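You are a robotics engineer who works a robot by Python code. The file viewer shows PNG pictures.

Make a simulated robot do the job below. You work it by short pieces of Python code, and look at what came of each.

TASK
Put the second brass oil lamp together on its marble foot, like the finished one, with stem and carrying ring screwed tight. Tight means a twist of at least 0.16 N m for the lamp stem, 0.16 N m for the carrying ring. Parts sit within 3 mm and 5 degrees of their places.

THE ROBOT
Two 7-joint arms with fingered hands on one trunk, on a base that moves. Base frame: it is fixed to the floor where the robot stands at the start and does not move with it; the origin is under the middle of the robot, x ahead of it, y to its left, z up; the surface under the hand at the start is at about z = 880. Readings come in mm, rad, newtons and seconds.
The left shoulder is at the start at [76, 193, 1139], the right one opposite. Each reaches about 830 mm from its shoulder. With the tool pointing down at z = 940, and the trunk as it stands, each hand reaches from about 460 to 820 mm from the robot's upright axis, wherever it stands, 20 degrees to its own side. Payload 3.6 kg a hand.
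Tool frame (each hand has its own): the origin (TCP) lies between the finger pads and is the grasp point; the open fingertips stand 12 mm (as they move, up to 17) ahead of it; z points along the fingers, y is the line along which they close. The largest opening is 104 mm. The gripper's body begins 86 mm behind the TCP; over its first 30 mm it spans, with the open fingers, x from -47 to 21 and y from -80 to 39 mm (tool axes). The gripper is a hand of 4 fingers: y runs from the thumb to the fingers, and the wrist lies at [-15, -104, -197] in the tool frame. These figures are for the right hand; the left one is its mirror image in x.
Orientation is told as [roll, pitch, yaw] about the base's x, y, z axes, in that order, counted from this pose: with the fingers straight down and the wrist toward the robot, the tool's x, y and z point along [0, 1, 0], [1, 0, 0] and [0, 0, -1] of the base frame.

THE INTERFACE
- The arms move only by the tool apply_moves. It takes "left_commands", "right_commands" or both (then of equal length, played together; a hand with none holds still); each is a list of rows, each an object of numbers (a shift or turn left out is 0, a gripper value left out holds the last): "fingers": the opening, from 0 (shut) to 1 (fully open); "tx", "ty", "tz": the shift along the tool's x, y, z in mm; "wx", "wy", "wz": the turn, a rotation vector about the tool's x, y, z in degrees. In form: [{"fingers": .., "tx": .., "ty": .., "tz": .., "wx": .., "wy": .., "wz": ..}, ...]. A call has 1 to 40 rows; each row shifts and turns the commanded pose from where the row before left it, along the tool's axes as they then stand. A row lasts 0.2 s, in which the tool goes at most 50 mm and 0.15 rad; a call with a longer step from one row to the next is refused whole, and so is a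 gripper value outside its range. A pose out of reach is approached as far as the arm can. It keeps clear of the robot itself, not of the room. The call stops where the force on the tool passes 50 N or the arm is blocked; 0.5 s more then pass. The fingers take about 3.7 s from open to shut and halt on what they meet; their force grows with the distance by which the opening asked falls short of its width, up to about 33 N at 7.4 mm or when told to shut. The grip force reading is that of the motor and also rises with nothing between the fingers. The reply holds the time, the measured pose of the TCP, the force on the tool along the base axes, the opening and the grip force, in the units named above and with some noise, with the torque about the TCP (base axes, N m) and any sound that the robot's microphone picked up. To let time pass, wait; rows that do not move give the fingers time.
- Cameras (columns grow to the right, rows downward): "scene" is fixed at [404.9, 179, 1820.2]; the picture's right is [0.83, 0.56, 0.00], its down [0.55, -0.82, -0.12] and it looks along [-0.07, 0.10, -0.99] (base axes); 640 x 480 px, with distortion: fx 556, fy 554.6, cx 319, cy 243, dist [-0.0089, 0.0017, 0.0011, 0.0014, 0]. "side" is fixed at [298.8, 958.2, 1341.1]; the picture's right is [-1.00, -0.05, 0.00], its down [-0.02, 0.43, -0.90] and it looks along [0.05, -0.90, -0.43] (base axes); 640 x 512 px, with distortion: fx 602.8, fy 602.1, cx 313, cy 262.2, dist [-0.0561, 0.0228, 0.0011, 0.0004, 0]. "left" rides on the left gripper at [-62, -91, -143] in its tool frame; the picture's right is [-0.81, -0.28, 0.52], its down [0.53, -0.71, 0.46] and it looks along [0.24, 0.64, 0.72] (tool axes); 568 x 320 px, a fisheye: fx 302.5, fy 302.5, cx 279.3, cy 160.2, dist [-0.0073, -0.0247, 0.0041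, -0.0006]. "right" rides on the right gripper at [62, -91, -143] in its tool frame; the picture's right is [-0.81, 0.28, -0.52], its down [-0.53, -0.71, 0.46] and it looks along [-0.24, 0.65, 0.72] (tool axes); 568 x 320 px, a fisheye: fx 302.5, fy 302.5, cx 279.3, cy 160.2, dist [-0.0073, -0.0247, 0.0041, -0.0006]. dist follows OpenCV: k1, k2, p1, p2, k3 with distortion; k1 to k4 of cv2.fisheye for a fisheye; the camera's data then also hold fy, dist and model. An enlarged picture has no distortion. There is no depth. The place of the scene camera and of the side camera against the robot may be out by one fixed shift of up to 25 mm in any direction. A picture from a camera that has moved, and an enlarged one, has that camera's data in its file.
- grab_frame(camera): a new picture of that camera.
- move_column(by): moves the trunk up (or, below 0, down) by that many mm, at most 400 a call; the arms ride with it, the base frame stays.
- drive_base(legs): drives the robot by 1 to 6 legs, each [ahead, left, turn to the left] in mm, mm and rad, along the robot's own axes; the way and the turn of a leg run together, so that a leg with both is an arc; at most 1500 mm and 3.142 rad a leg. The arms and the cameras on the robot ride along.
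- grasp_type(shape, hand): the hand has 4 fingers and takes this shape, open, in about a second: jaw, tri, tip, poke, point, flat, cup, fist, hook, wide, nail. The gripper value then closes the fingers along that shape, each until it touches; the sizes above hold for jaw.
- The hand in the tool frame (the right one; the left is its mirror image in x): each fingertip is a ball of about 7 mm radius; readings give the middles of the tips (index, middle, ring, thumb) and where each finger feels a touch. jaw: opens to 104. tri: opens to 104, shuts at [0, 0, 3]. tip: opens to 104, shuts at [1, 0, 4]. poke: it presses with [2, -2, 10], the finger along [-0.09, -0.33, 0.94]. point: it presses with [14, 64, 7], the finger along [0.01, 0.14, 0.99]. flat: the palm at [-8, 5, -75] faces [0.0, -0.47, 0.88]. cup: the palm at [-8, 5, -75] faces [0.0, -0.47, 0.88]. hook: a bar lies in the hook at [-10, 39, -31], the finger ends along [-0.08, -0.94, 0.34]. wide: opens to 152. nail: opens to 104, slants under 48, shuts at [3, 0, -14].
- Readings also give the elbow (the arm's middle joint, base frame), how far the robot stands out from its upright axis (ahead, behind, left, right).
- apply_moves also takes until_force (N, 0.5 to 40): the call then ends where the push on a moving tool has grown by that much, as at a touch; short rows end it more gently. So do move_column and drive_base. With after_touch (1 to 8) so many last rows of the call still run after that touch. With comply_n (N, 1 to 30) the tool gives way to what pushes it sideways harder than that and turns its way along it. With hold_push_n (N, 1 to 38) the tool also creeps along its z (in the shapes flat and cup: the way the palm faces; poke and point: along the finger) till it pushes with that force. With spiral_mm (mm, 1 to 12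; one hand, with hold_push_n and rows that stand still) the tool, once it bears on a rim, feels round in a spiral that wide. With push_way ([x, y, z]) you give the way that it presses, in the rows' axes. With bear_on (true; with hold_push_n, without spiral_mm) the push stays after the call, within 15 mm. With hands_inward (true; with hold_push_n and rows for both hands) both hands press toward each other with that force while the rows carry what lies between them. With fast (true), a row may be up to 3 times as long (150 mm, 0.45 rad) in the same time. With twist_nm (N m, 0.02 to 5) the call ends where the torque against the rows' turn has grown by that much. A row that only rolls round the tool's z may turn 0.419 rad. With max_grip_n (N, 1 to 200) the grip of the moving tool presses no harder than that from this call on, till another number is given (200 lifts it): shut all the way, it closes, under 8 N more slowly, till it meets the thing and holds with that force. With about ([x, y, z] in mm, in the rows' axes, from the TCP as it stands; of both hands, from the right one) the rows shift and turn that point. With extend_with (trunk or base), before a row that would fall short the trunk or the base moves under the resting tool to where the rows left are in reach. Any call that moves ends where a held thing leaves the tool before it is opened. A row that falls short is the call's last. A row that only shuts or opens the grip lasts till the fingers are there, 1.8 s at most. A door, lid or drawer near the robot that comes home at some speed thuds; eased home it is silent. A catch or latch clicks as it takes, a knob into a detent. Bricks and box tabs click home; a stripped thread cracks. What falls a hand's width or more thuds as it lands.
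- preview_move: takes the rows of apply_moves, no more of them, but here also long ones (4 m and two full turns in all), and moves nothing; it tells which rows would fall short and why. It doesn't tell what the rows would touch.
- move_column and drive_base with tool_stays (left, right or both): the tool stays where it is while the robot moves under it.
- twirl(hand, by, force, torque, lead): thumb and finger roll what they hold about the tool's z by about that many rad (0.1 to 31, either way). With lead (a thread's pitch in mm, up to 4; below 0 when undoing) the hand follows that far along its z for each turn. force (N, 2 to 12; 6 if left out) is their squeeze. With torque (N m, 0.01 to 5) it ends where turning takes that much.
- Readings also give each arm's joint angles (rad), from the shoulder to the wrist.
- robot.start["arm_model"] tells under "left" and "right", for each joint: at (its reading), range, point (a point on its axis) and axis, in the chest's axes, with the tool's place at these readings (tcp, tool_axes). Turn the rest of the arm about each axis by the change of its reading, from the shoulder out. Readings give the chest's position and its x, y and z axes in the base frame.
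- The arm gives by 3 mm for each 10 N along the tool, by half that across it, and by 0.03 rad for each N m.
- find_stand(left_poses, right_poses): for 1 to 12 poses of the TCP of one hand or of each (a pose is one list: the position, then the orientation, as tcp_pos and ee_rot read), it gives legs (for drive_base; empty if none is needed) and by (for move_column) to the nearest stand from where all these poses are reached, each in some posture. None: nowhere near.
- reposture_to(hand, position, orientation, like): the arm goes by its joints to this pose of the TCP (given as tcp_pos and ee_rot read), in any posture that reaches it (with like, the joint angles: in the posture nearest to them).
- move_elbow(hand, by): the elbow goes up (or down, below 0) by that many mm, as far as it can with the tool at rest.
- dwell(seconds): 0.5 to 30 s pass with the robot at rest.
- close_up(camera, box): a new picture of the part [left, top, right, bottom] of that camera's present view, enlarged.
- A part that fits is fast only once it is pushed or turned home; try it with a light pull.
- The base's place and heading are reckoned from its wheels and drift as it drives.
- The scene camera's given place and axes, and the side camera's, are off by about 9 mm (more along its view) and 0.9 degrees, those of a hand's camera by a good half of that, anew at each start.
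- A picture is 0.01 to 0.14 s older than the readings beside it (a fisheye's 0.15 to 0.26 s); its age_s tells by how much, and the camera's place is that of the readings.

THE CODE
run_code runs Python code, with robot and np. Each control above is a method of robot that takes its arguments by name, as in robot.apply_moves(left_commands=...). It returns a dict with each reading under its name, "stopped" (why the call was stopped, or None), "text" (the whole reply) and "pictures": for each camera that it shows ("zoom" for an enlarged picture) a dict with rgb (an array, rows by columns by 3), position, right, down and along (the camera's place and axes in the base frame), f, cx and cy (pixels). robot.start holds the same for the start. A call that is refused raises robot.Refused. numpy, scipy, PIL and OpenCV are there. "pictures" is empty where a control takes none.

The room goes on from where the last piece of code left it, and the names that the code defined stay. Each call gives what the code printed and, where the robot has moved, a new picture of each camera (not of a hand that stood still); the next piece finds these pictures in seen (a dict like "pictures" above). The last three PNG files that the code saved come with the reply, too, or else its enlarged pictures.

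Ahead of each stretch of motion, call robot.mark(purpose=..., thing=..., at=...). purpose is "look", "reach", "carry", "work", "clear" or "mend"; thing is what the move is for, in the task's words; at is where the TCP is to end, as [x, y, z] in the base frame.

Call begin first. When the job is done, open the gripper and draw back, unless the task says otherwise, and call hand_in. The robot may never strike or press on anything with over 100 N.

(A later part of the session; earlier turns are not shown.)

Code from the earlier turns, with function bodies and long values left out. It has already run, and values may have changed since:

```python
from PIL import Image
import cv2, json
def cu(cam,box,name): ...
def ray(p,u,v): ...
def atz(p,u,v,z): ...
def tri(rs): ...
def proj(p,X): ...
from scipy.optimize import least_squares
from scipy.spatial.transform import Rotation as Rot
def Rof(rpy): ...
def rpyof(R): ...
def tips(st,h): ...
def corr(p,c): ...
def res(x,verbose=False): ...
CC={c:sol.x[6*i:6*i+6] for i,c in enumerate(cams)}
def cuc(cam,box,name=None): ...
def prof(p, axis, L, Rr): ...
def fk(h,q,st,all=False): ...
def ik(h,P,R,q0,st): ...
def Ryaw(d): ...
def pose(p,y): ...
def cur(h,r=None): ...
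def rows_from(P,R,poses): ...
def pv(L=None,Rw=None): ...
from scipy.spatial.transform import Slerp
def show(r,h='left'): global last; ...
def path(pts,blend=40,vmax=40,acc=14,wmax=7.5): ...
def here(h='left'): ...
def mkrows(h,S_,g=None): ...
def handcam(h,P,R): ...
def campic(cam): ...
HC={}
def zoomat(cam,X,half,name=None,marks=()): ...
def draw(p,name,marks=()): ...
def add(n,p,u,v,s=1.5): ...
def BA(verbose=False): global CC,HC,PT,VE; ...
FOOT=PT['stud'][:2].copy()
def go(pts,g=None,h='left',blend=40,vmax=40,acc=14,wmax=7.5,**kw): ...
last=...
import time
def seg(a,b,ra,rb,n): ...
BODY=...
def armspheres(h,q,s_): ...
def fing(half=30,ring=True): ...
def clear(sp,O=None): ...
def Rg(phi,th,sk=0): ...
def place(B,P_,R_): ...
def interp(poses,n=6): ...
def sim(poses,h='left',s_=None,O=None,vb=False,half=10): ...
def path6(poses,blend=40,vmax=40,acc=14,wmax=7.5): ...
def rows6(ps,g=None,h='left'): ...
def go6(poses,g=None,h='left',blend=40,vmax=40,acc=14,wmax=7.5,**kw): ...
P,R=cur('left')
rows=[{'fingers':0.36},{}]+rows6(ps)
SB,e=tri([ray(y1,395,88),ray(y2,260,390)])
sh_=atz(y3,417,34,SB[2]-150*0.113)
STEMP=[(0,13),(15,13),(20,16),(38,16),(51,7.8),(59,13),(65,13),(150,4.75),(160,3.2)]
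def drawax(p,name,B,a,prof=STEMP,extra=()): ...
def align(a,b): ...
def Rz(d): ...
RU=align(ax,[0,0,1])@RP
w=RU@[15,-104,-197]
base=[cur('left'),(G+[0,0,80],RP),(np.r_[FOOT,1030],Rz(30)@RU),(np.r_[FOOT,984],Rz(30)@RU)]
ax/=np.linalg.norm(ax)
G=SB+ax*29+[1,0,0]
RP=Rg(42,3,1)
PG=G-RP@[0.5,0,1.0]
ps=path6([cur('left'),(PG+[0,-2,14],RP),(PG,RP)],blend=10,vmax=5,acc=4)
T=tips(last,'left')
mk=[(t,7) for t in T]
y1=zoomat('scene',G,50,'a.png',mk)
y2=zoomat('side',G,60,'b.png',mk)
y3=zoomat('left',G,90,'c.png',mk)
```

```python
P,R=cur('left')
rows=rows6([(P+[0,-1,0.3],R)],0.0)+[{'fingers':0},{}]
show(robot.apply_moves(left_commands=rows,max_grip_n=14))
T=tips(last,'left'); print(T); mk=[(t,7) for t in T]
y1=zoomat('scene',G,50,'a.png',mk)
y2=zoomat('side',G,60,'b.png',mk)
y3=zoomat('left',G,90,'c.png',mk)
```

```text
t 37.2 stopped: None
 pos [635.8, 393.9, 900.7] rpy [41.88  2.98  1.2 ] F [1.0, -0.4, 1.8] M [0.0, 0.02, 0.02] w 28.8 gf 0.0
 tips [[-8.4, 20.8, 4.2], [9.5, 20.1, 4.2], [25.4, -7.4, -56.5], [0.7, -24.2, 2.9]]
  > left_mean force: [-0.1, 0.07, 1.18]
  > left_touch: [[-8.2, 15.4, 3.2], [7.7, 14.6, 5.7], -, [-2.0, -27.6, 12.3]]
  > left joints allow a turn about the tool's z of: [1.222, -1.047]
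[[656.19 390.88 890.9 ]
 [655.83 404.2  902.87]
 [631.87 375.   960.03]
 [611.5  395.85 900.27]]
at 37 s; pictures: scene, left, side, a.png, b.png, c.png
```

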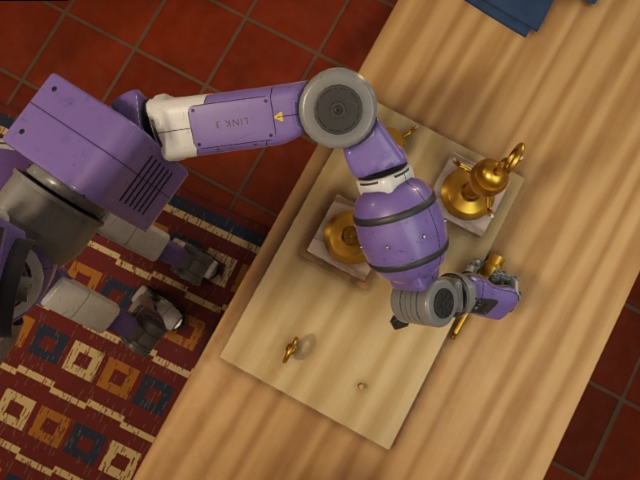

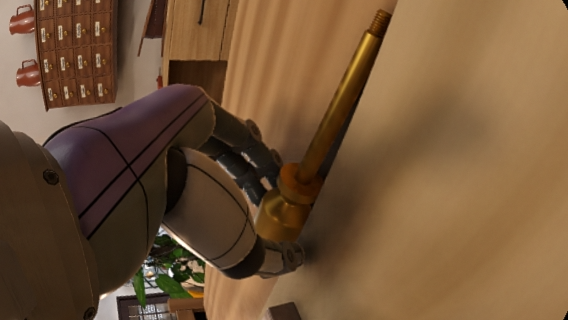

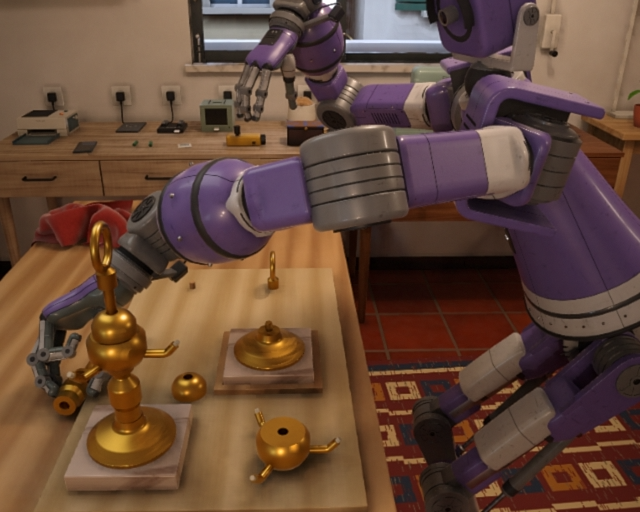

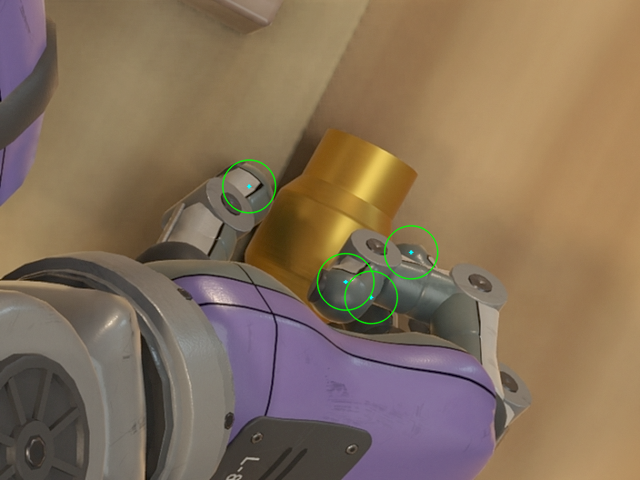

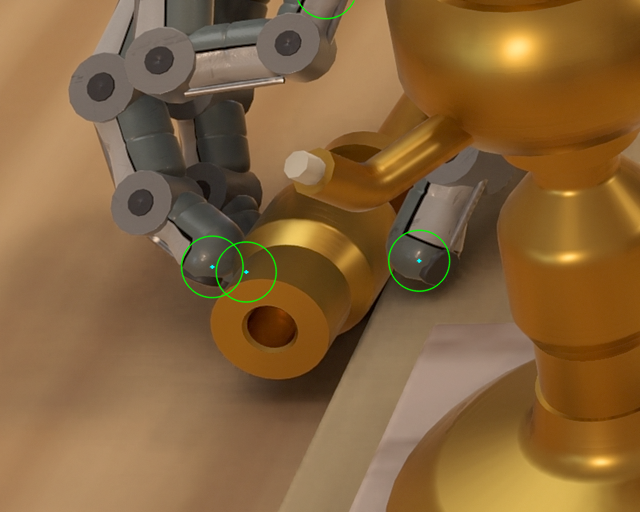

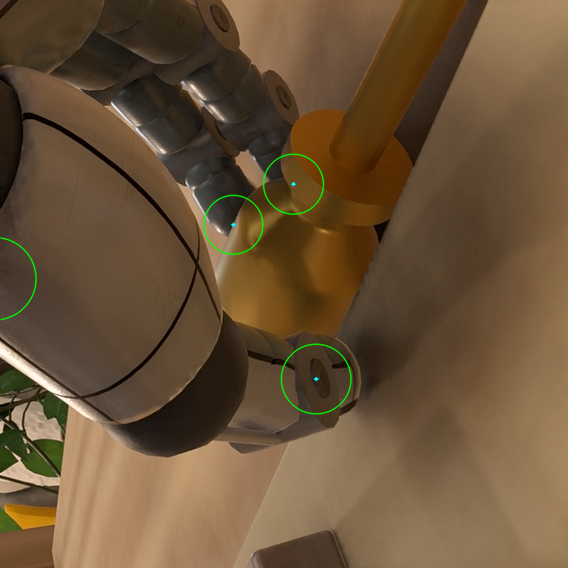

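```python
P,R=cur('left')
rows=rows6([(P+[0,-2.5,0.0],R)],0.0)+[{'fingers':0},{},{},{}]
show(robot.apply_moves(left_commands=rows))
T=tips(last,'left'); print(T); mk=[(t,7) for t in T]
y1=zoomat('scene',G,50,'a.png',mk)
y2=zoomat('side',G,60,'b.png',mk)
y3=zoomat('left',G,90,'c.png',mk)
```

```text
t 38.7 stopped: None
 pos [636.3, 389.2, 901.1] rpy [41.88  2.98  1.2 ] F [1.2, 1.1, 0.9] M [0.02, 0.0, -0.01] w 26.7 gf 10.2
 tips [[-9.5, 19.6, 4.1], [9.3, 18.4, 3.8], [24.6, -5.5, -65.0], [0.8, -21.6, 2.2]]
  > left_mean force: [0.74, 1.46, 0.92]
  > left_touch: [[-7.5, 16.2, 3.7], [8.3, 14.1, 4.3], -, [-0.9, -17.5, 4.4]]
  > left joints allow a turn about the tool's z of: [1.222, -0.873]
[[655.47 385.27 890.7 ]
 [654.65 399.05 903.52]
 [634.7  364.08 966.11]
 [614.63 390.81 901.12]]
at 39 s; pictures: scene, side, a.png, b.png, c.png
```

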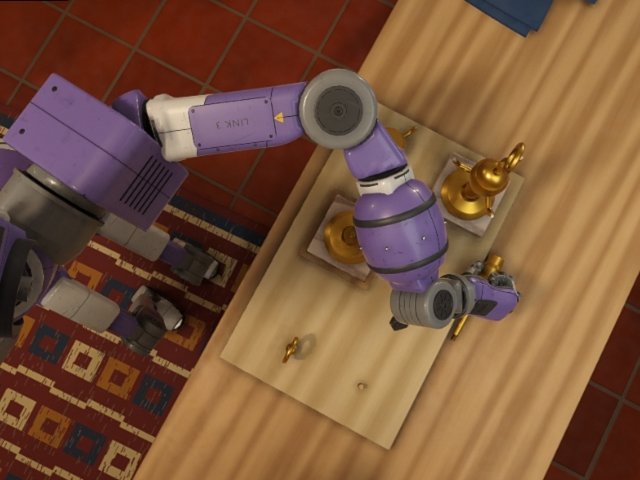

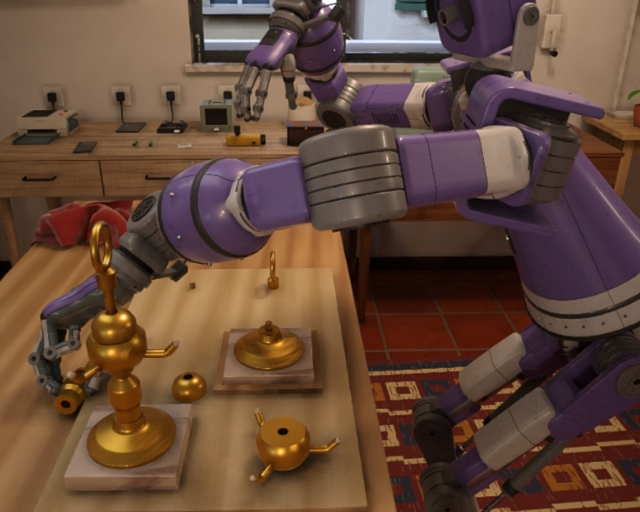

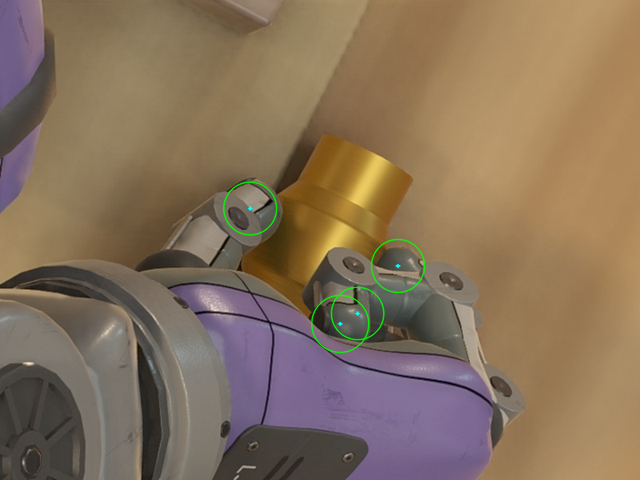

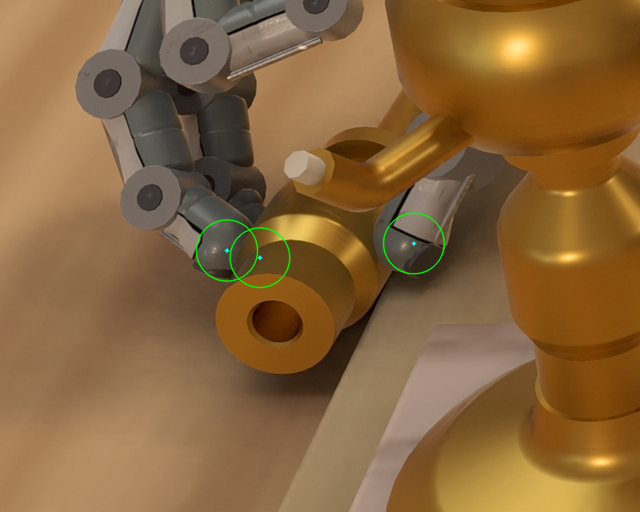

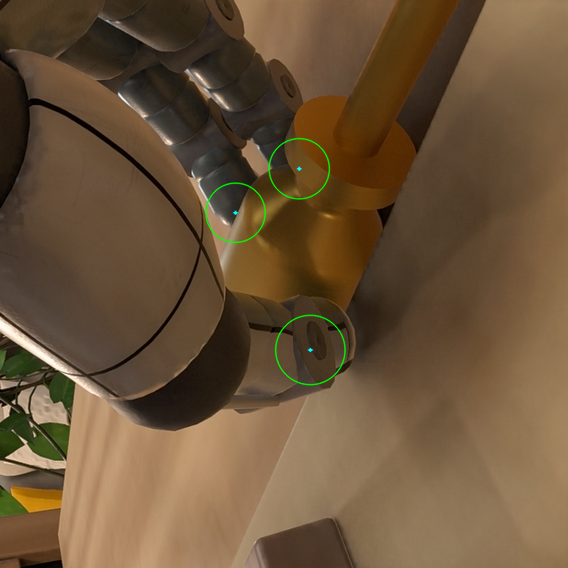

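```python
P,R=cur('left')
robot.mark(purpose='carry',thing='lamp stem',at=[*FOOT,984])
go6([(P+[0,0,16],R)],vmax=8,acc=4)
a1=robot.close_up(camera='left',box=[200,0,440,290])['pictures']['zoom']['rgb']
show(robot.dwell(seconds=1.0))
a2=robot.close_up(camera='left',box=[200,0,440,290])['pictures']['zoom']['rgb']
Image.fromarray((255*(np.hstack([a1,a2])/255.)**0.7).astype(np.uint8)).save('a.png')
y2=zoomat('side',G+[0,0,15],60,'b.png')
```

```text
t 40.0 stopped: None
 pos [636.0, 390.1, 916.9] rpy [41.94  2.98  1.15] F [0.7, -0.6, -2.4] M [0.06, 0.02, 0.01] w 24.7 gf 14.2
 tips [[-9.0, 21.2, 4.5], [8.5, 17.6, 3.4], [24.6, -5.5, -65.0], [0.8, -21.6, 2.2]]
  > left_touch: [[-8.7, 15.5, 3.6], [7.9, 13.9, 5.0], -, [0.6, -16.1, 3.4]]
  > left joints allow a turn about the tool's z of: [1.222, -1.047]
t 41.0 stopped: None
 pos [636.1, 390.1, 916.9] rpy [41.94  2.98  1.15] F [0.1, -0.8, -3.2] M [0.05, -0.01, 0.01] w 24.8 gf 14.0
 tips [[-9.0, 21.2, 4.5], [9.4, 16.8, 3.9], [24.6, -5.5, -65.0], [0.8, -21.6, 2.2]]
  > left_mean force: [0.02, 0.18, -2.65]
  > left_touch: [[-9.0, 15.8, 4.1], [8.0, 14.2, 4.6], -, [-0.3, -15.8, 3.6]]
at 41 s; pictures: scene, left, side, a.png, b.png
```

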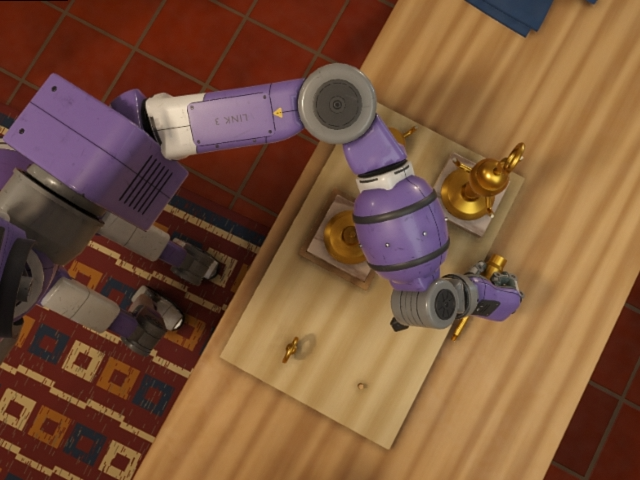

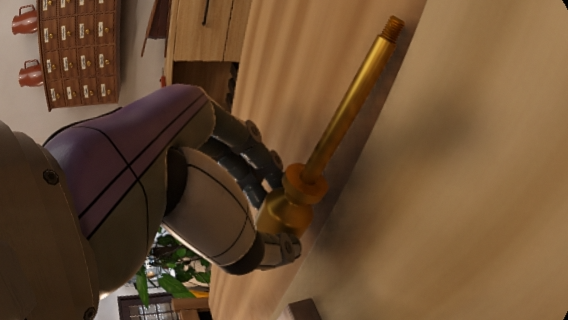

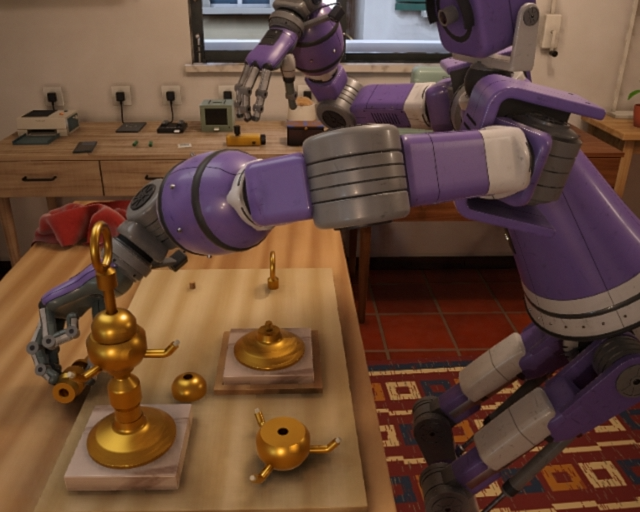

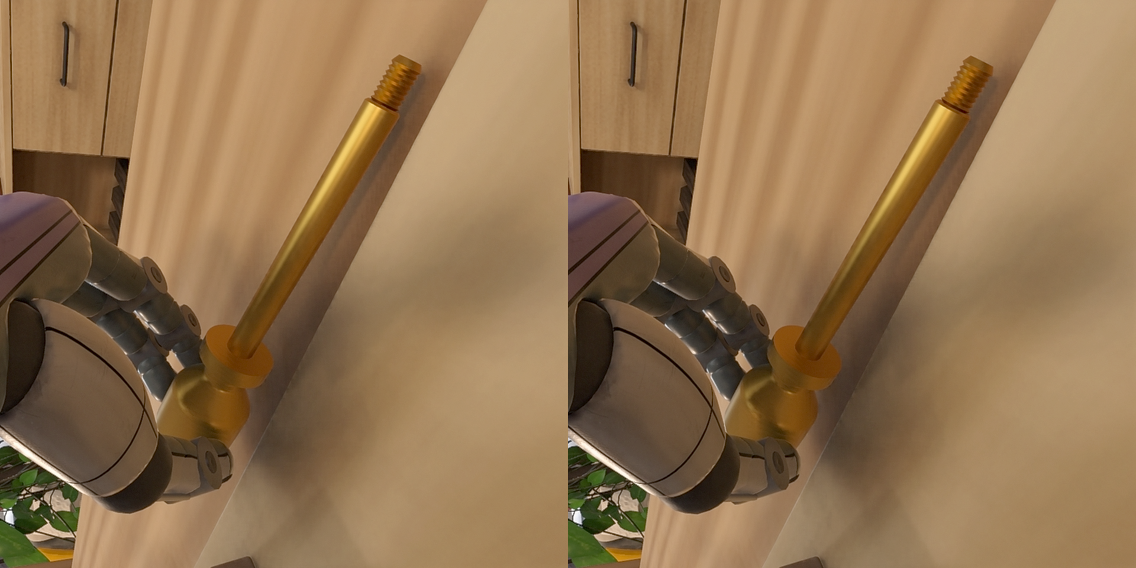

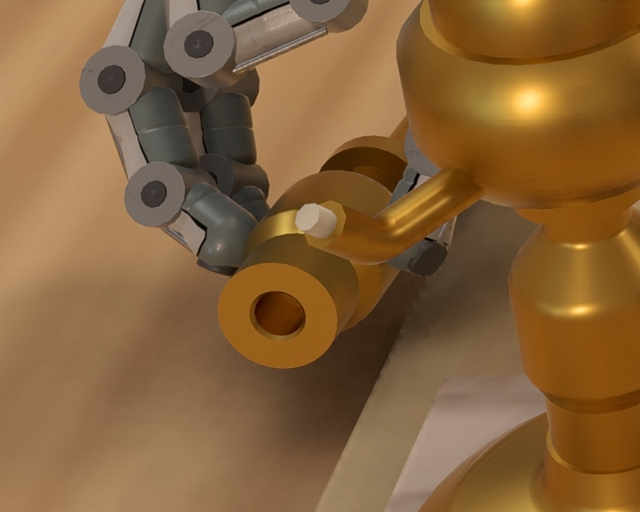

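```python
def fitaxis(ob,B0,a0):
    a0=np.array(a0,float);u=np.cross(a0,[1,0.1,0]);u/=np.linalg.norm(u);v=np.cross(a0,u)
    def un(x):
        a=a0+x[3]*u+x[4]*v; return x[:3],a/np.linalg.norm(a)
    def f(x):
        B,a=un(x); return np.concatenate([proj(p,B+a*s)-[uu,vv] for p,s,uu,vv in ob])
    s=least_squares(f,np.r_[B0,0,0]); print('resid',s.fun); return un(s.x)
def zoombox(cam,box,name=None):
    raw=robot.close_up(camera=cam,box=box)['pictures']['zoom']
    if cam in HC: R_=cur(cam)[1]; p=corr(raw,np.r_[R_@HC[cam][:3],R_@HC[cam][3:]])
    else: p=corr(raw,CC[cam])
    p['raw']=raw; p['state']=last; p['cam']=cam
    if name: draw(p,name)
    return p
y3=zoombox('left',[200,0,440,290])
B,a=fitaxis([(y3,160,410,63),(y3,150,385,109),(y3,65,240,352),(y2,0,278,313)],SB+[0,0,16],ax)
P,R=cur('left'); Bt,at=R.T@(B-P),R.T@a; print(B,a,'tip',B+160*a,'tool',Bt,at)
drawax(y3,'a.png',B,a)
RU=align(a,[0,0,1])@R; w=RU@[15,-104,-197]; print(w,np.degrees(np.arctan2(w[1],w[0])))
def stempose(Bw,d): 
    R_=Rz(d)@RU; return np.array(Bw,float)-R_@Bt,R_
for d in(30,35,40,45,50):
    end=stempose([*FOOT,962],d); sl=Slerp([0,1],Rot.from_matrix([R,end[1]]))
    way=[(P+[-5,-15,40],sl(0.1).as_matrix()),(np.array([540,290,1000.]),sl(0.6).as_matrix()),stempose([*FOOT,980],d),end]
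    ps=path6([cur('left')]+way,blend=[25,50,14],vmax=20,acc=6,wmax=6)
    print(d,len(ps),pv(rows6(ps+[stempose([*FOOT,948],d)])))
o,q=sim(ps,half=22);print(o.min(0))
```

```text
resid [ 1.    2.03  0.35 -2.15 -4.12 -1.48  1.06  1.33]
[632.74 420.45 918.14] [ 0.09 -0.98 -0.18] tip [646.53 263.55 889.98] tool [23.35 -2.81 19.51] [-0.85  0.08 -0.53]
[-118.94  169.49   83.52] 125.06005195295086
30 22 every row is in reach
35 22 left hand would fall short: row 20 (row 20: joint 4 at its end (1 is at the shoulder); short by 7.0 mm and 0.035 rad; another posture of the arm reaches the last pose; with extend_with the robot looks for a place from which the rows are in reach)
40 22 left hand would fall short: row 18, 19, 20 (row 18: joint 4 at its end (1 is at the shoulder); short by 5.0 mm and 0.017 rad; the last pose is in reach with the trunk moved by 50.0 mm; with extend_with the robot looks for a place from which the rows are in reach)
45 22 left hand would fall short: row 18, 19, 20 (row 18: joint 4 at its end (1 is at the shoulder); short by 21.0 mm and 0.105 rad; the last pose is in reach with the trunk moved by 50.0 mm; with extend_with the robot looks for a place from which the rows are in reach)
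50 22 left hand would fall short: row 17, 18, 19, 20 (row 17: joint 4 at its end (1 is at the shoulder); short by 14.0 mm and 0.07 rad; the last pose is in reach with the trunk moved by 100.0 mm; with extend_with the robot looks for a place from which the rows are in reach)
[  0.    72.98  40.28 954.82]
at 41 s; pictures: scene, side, a.png
```

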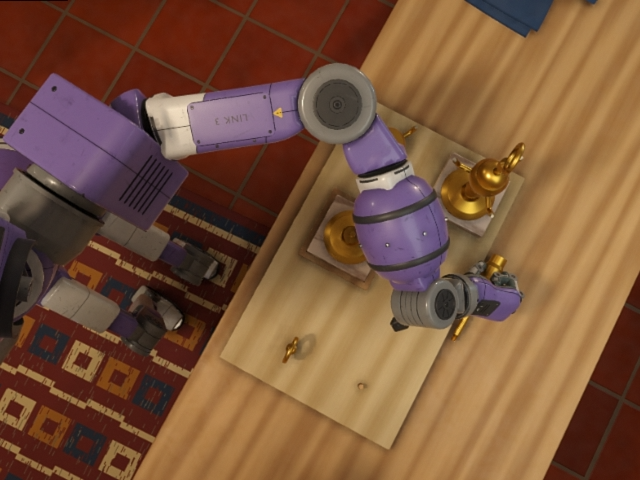

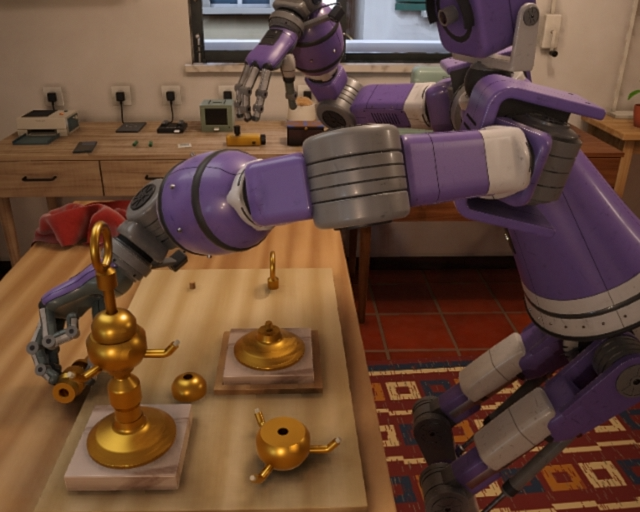

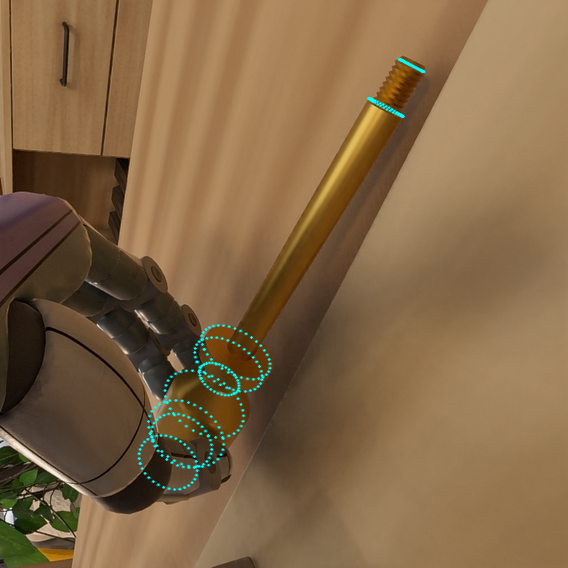

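```python
end=stempose([535,265,925],75); sl=Slerp([0,1],Rot.from_matrix([R,end[1]]))
way=[(P+[-12,-30,32],sl(0.35).as_matrix()),end]
ps=path6([cur('left')]+way,blend=30,vmax=18,acc=7,wmax=7.5)
o,q=sim(ps,half=22);print(len(ps),o.min(0),q)
t=pv(rows6(ps));print(t)
if t.startswith('every'):
    show(robot.apply_moves(left_commands=rows6(ps),max_grip_n=17))
P,R=cur('left')
y3=zoombox('left',[200,0,440,290],'a.png')
y2=zoomat('side',P+[0,0,45],100,'b.png')
y4=zoomat('right',P+[0,0,30],55,'c.png')
```

```text
19 [  0.    47.48  39.84 952.24] [-1.15  2.03  1.3   2.37  0.15 -1.72  3.  ]
every row is in reach
t 45.1 stopped: None
 pos [532.3, 268.7, 955.7] rpy [-56.89  -5.16  77.12] F [-0.4, -0.3, -2.7] M [0.03, 0.05, -0.02] w 25.3 gf 17.1
 tips [[-9.3, 20.0, 2.8], [9.4, 16.8, 3.9], [24.6, -5.5, -65.0], [1.5, -20.6, 1.2]]
  > left_touch: [[-8.9, 15.0, 1.8], [7.4, 12.8, 5.4], -, [1.0, -16.1, 4.0]]
  > left joints allow a turn about the tool's z of: [2.269, 0.0]
at 45 s; pictures: scene, left, side, a.png, b.png, c.png
```

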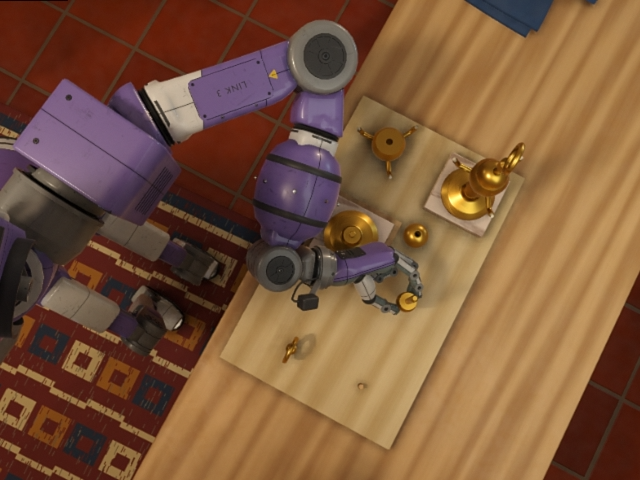

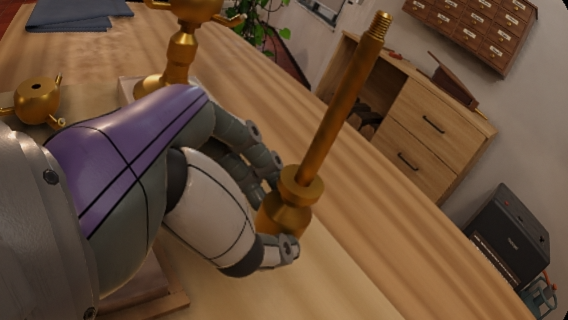

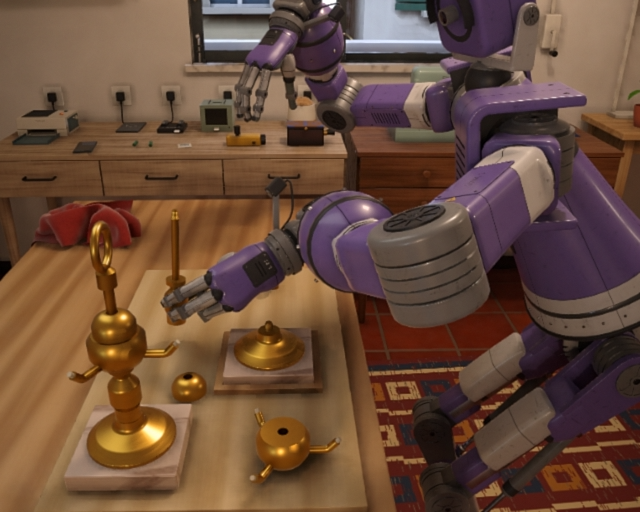

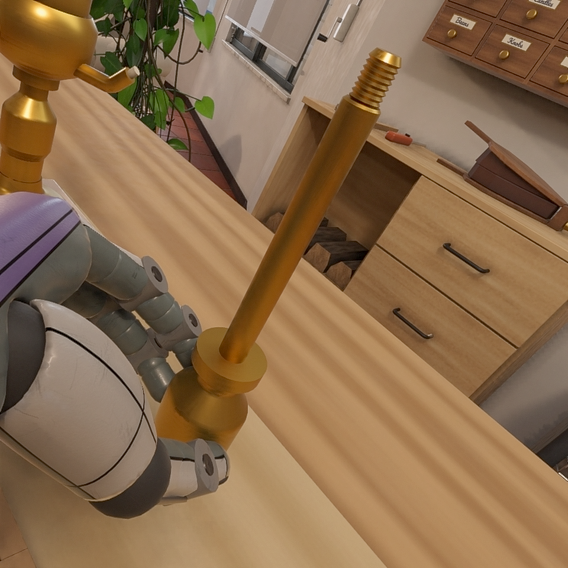

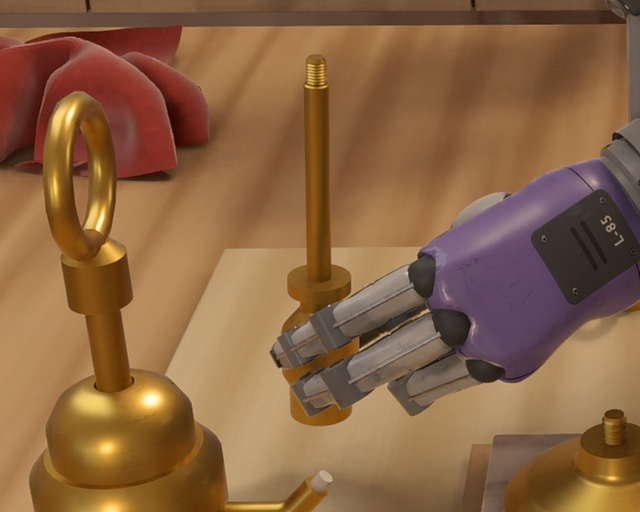

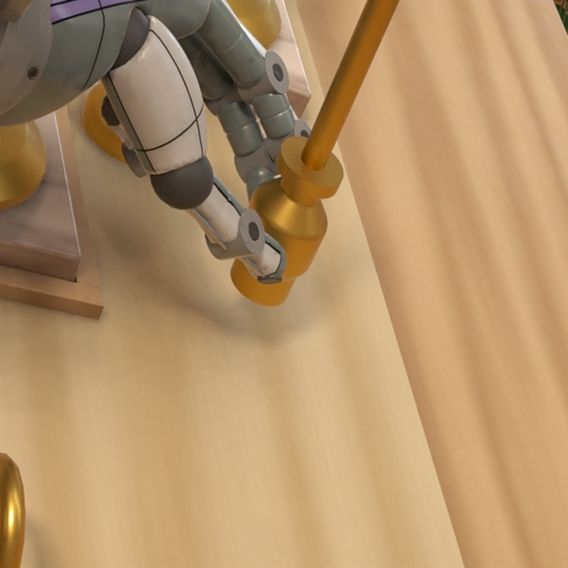

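```python
show(robot.move_column(by=100))
print(last['chest position'],last['chest axes'],last['left_joint angles'],last['left_elbow'],last['right_tcp_pos'],last['right_ee_rot'])
P,R=cur('left')
y3=zoombox('left',[200,0,440,290],'a.png')
y2=zoomat('side',P+[0,0,45],90,'b.png')
y1=zoomat('scene',P+[0,0,45],50,'c.png')
```

```text
t 46.1 stopped: None
 pos [532.5, 267.4, 975.5] rpy [-56.61  -5.1   76.89] F [-0.6, -0.2, -3.0] M [-0.01, 0.02, 0.0] w 25.4 gf 17.4
 tips [[-9.3, 20.0, 2.8], [9.4, 16.8, 3.9], [24.6, -5.5, -65.0], [1.5, -20.6, 1.2]]
  > left_touch: [[-7.9, 15.0, 2.0], [8.0, 13.2, 5.1], -, [0.8, -16.7, 4.3]]
  > left hand out of reach, approached as far as the arm can: row 1
[55.3, 0.8, 1169.5] [[0.8759, 0.0, -0.4824], [0.0, 1.0, -0.0001], [0.4824, 0.0001, 0.8759]] [-1.166, 2.04, 1.283, 2.36, 0.143, -1.719, 3.011] [238.4, 458.7, 1134.3] [446.0, -128.1, 1153.6] [-0.009, -0.008, 1.029]
at 46 s; pictures: scene, right, left, side, a.png, b.png, c.png
```

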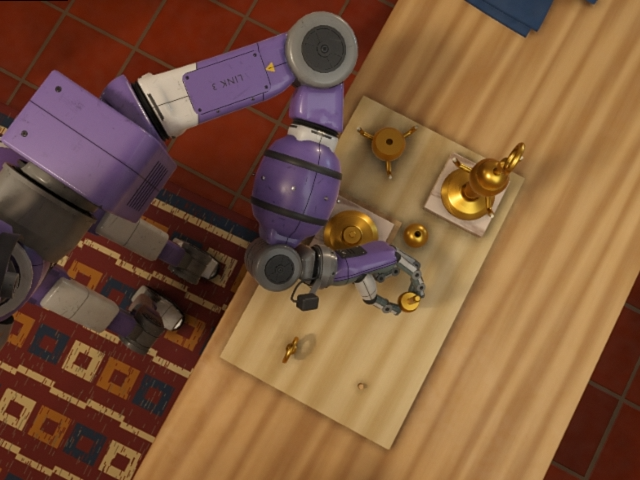

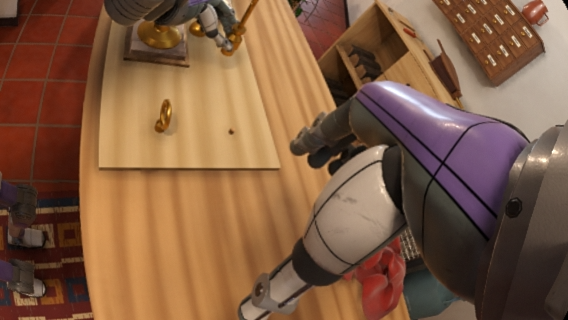

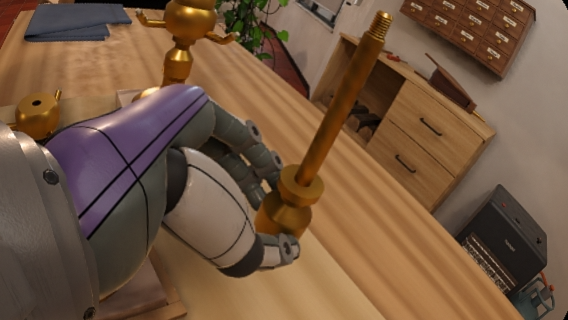

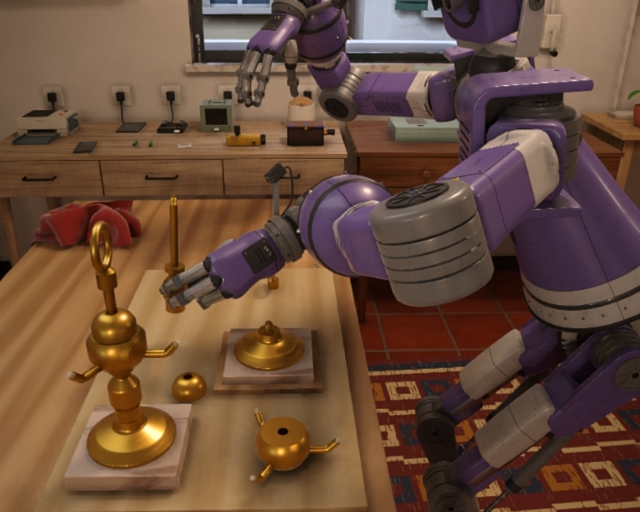

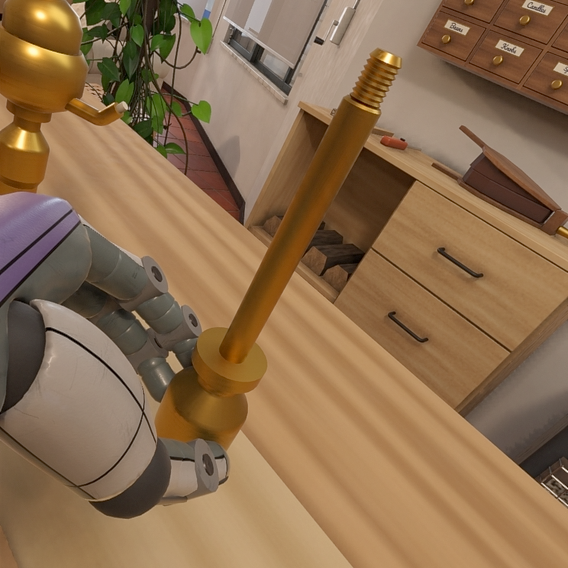

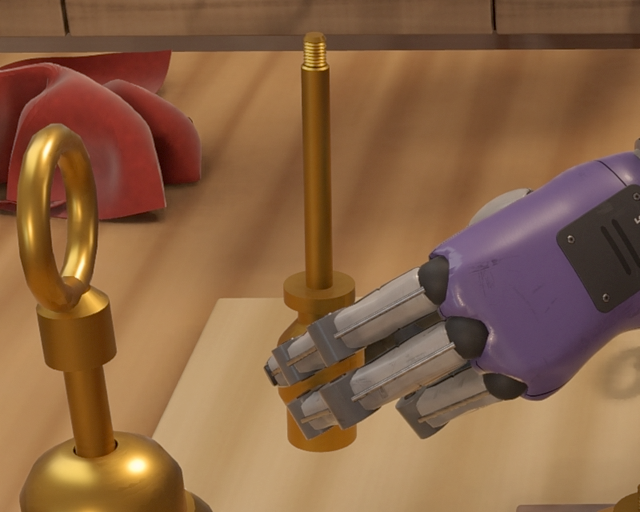

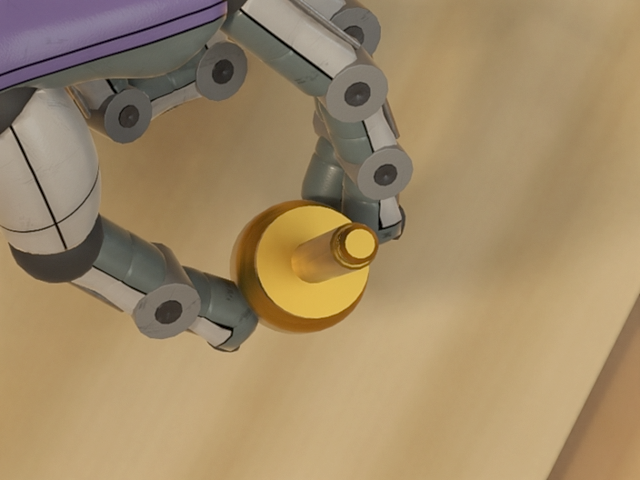

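```python
B,a=fitaxis([(y3,160,387,55),(y3,65,231,354),(y2,160,314,36),(y2,150,315,68),(y2,65,319,285),(y2,0,322,432),(y1,160,360,243),(y1,65,312,262)],P-[0,0,30],[0,0,1])
Bt,at=R.T@(B-P),R.T@a; print(B,a,'tool',Bt,at)
def stempose(Bw,wd):
    RU=align(cur('left')[1]@at,[0,0,1])@cur('left')[1]; w=RU@[15,-104,-197]
    R_=Rz(wd-np.degrees(np.arctan2(w[1],w[0])))@RU; return np.array(Bw,float)-R_@Bt,R_
best=None
for wd in(150,155,160,165,170):
    way=[stempose([480,285,978],wd+12),stempose([*FOOT,978],wd),stempose([*FOOT,960],wd)]
    ps=path6([cur('left')]+way,blend=[35,14],vmax=18,acc=5,wmax=6)
    t=pv(rows6(ps+[stempose([*FOOT,946],wd),stempose([*FOOT,946],100)]));print(wd,len(ps),t)
    if t.startswith('every'): best=(wd,ps)
print(best[0])
for wd in(110,105,100,95): print(wd,clear(place(BODY,*stempose([*FOOT,948],wd))))
```

```text
resid [  9.82   4.36   9.48   4.52   1.44   3.65   0.99  -1.46   1.44  -1.89   1.57   3.47   0.38 -10.01   1.53  -5.26]
[540.11 265.03 943.27] [-0.08 -0.01  1.  ] tool [22.38 -3.45 24.28] [-0.79  0.06 -0.61]
150 14 every row is in reach
155 14 every row is in reach
160 13 every row is in reach
165 12 left hand would fall short: row 5, 6, 7, 8, 9, 10, 11, 12, 13 (row 5: joint 4 at its end (1 is at the shoulder); short by 16.0 mm and 0.07 rad; another posture of the arm reaches the last pose; with extend_with the robot looks for a place from which the rows are in reach)
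170 12 left hand would fall short: row 5, 6, 7, 8, 9, 10, 11, 12, 13, 14 (row 5: joint 4 at its end (1 is at the shoulder); short by 19.0 mm and 0.07 rad; another posture of the arm reaches the last pose; with extend_with the robot looks for a place from which the rows are in reach)
160
110 (np.float64(60.50271644414542), np.int64(8), np.int64(11))
105 (np.float64(53.71852231689955), np.int64(8), np.int64(11))
100 (np.float64(45.49589214485641), np.int64(2), np.int64(11))
95 (np.float64(33.53011277017916), np.int64(2), np.int64(11))
at 46 s; pictures: scene, side
```

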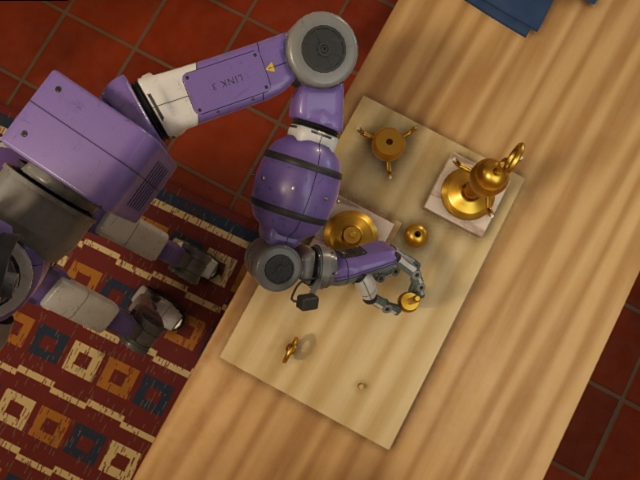

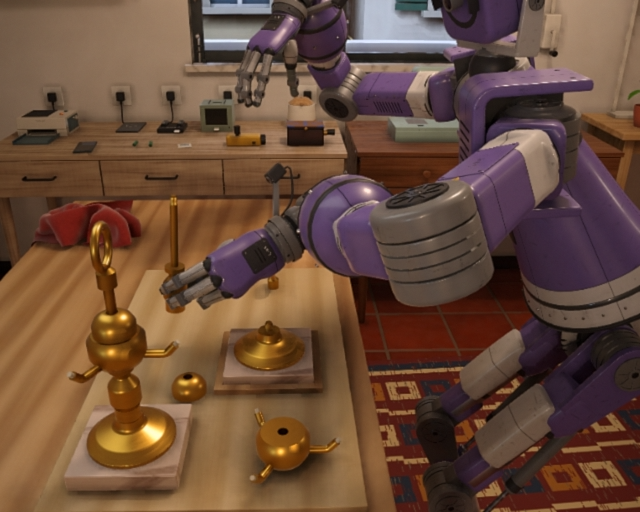

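```python
B,a=fitaxis([(y2,160,314,36),(y2,150,315,68),(y2,65,319,285),(y2,0,322,432),(y1,160,360,243),(y1,65,312,262)],P-[0,0,30],[0,0,1])
Bt,at=R.T@(B-P),R.T@a; print(B,a*57.3,'tool',Bt,at)
wd=157
way=[stempose([480,285,978],wd+12),stempose([*FOOT,978],wd),stempose([*FOOT,961],wd)]
ps=path6([cur('left')]+way,blend=[35,14],vmax=18,acc=5,wmax=6)
t=pv(rows6(ps));print(t)
if t.startswith('every'):
    robot.mark(purpose='carry',thing='lamp stem',at=list(map(float,stempose([*FOOT,951],wd)[0])))
    show(robot.apply_moves(left_commands=rows6(ps)))
P,R=cur('left')
y2=zoomat('side',[*FOOT,1025],100,'a.png')
y1=zoomat('scene',[*FOOT,1000],40,'b.png')
y4=zoomat('right',[*FOOT,960],25,'c.png')
```

```text
resid [ 0.08  2.65 -0.32 -2.46  0.53 -2.79  0.95  2.8  -0.28 -0.55  0.98  0.95]
[540.64 264.07 942.99] [-4.3  -0.62 57.14] tool [22.15 -4.28 25.  ] [-0.79  0.06 -0.61]
every row is in reach
t 49.1 stopped: None
 pos [405.6, 316.3, 995.2] rpy [-52.83  -3.67  33.29] F [0.2, -0.3, -3.6] M [0.03, 0.0, -0.01] w 25.4 gf 16.6
 tips [[-9.3, 20.0, 2.8], [9.4, 16.8, 3.9], [24.6, -5.5, -65.0], [1.5, -20.6, 1.2]]
  > left_touch: [[-8.5, 15.4, 1.8], [7.9, 13.0, 5.7], -, [0.6, -16.8, 3.9]]
  > left joints allow a turn about the tool's z of: [6.283, -2.094]
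at 49 s; pictures: scene, left, side, a.png, b.png, c.png
```

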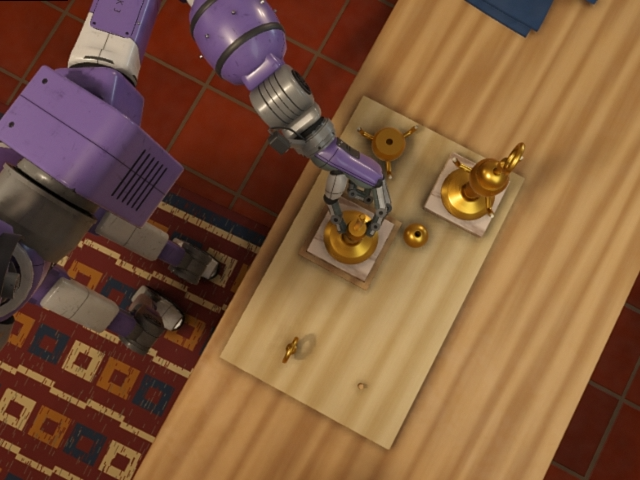

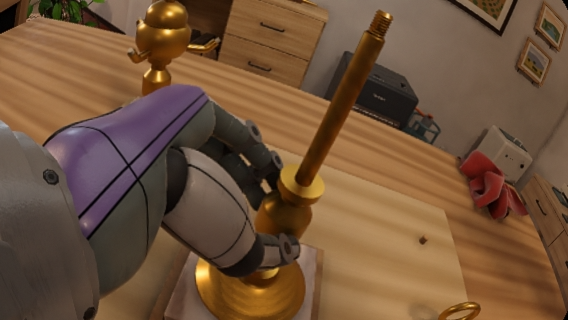

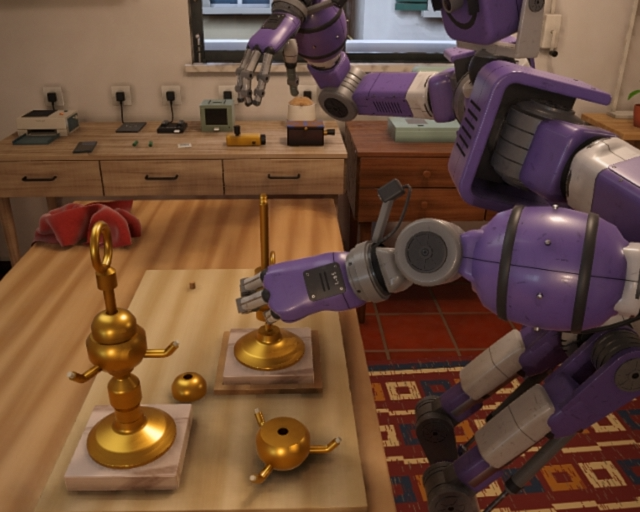

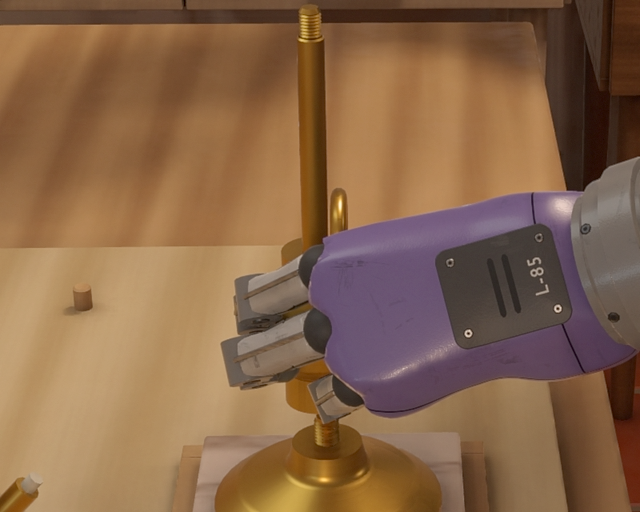

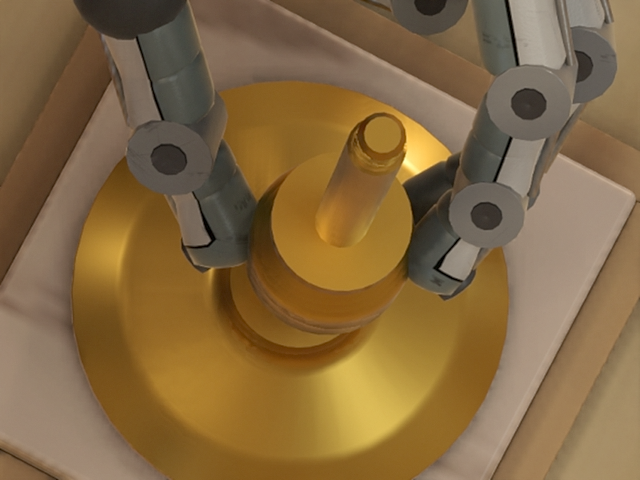

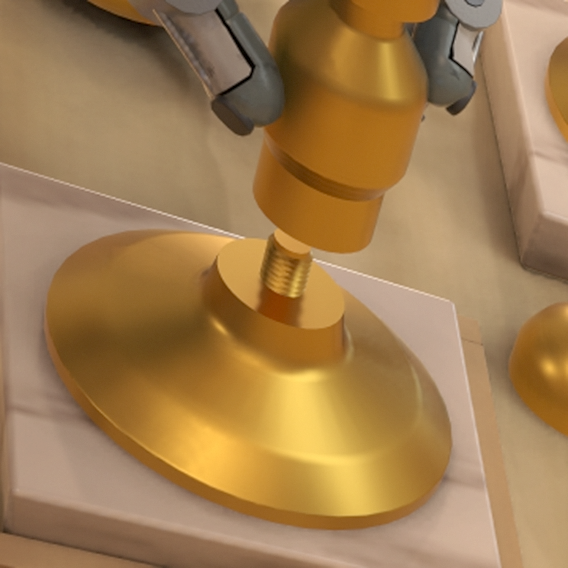

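```python
def anchor(p,X,u,v):
    o,d=ray(p,u,v); t=(np.array(X)-o); t/=np.linalg.norm(t); A=align(d,t); q=dict(p)
    for k in('right','down','along'): q[k]=A@p[k]
    return q
FB=np.r_[FOOT,942.3]; FP=[(0,13.85),(11.8,4),(-27,46)]
STEMP=[(0,13),(20,16),(38,16),(65,13),(150,4.75),(161,3.2)]
y4a=anchor(y4,FB,281,283)
B,a=fitaxis([(y2,161,309,8),(y2,150,311,39),(y1,161,383,133),(y1,65,341.5,221),(y4a,0,313,209)],P+R@Bt,[0,0,1])
print(B,B[:2]-FOOT,a*57.3,'pred',P+R@Bt,R@at*57.3)
ex=[(FB,[0,0,1],FP,(255,0,255))]
drawax(y2,'a.png',B,a,STEMP,ex);drawax(y1,'b.png',B,a,STEMP,ex);drawax(y4a,'c.png',B,a,STEMP,ex)
```

```text
resid [ 0.23  0.55 -1.06 -1.38 -0.48 -0.19  0.63 -0.2  -0.54  0.55]
[410.94 309.6  963.09] [2.55 0.8 ] [-0.57 -0.03 57.3 ] pred [407.37 309.64 962.24] [-0.29  0.14 57.3 ]
at 49 s; pictures: a.png, b.png, c.png
```

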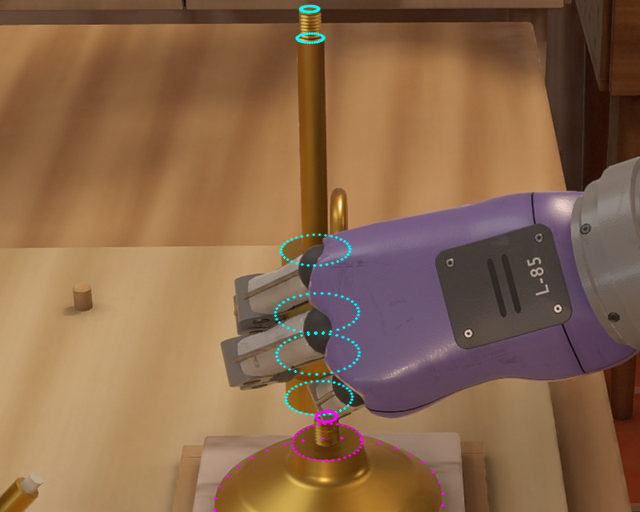

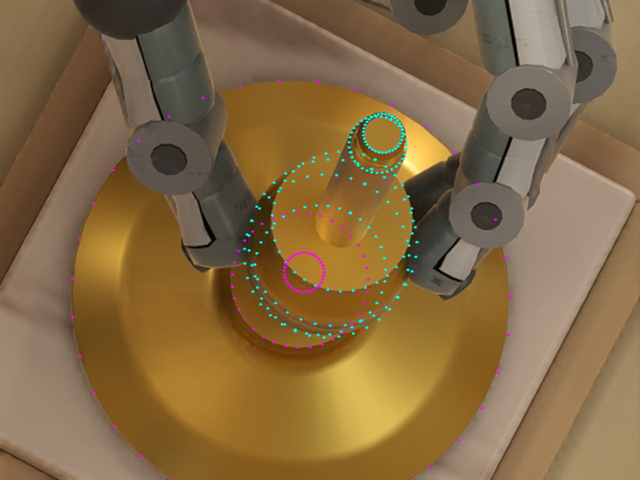

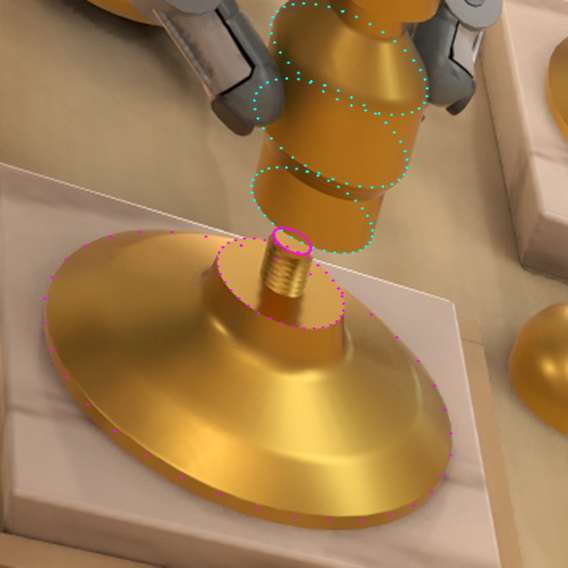

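```python
Bt,at=R.T@(B-P),R.T@a
tg=stempose([FOOT[0]-0.1,FOOT[1]-0.1,956],157)
go6([tg],vmax=4,acc=3)
P,R=cur('left'); B,a=P+R@Bt,R@at; print(B,a*57.3)
y2=zoomat('side',[*FOOT,1025],100)
y1=zoomat('scene',[*FOOT,1000],40)
y4=zoomat('right',[*FOOT,960],25); y4a=anchor(y4,FB,281,283)
B0=np.r_[FOOT,B[2]]
drawax(y2,'a.png',B0,[0,0,1],STEMP,ex);drawax(y1,'b.png',B0,[0,0,1],STEMP,ex);drawax(y4a,'c.png',B0,[0,0,1],STEMP,ex)
```

```text
t 49.9 stopped: None
 pos [403.5, 314.9, 987.3] rpy [-52.31  -3.15  33.17] F [-0.2, 1.2, -2.2] M [0.01, 0.01, -0.01] w 25.4 gf 17.0
 tips [[-9.3, 20.0, 2.8], [9.4, 16.8, 3.9], [24.6, -5.5, -65.0], [1.5, -20.6, 1.2]]
  > left_touch: [[-8.3, 14.8, 2.4], [8.2, 13.3, 4.9], -, [0.9, -15.9, 4.9]]
  > left joints allow a turn about the tool's z of: [6.283, -2.094]
[408.43 308.28 955.11] [ 0.15 -0.18 57.3 ]
at 50 s; pictures: scene, left, side, a.png, b.png, c.png
```

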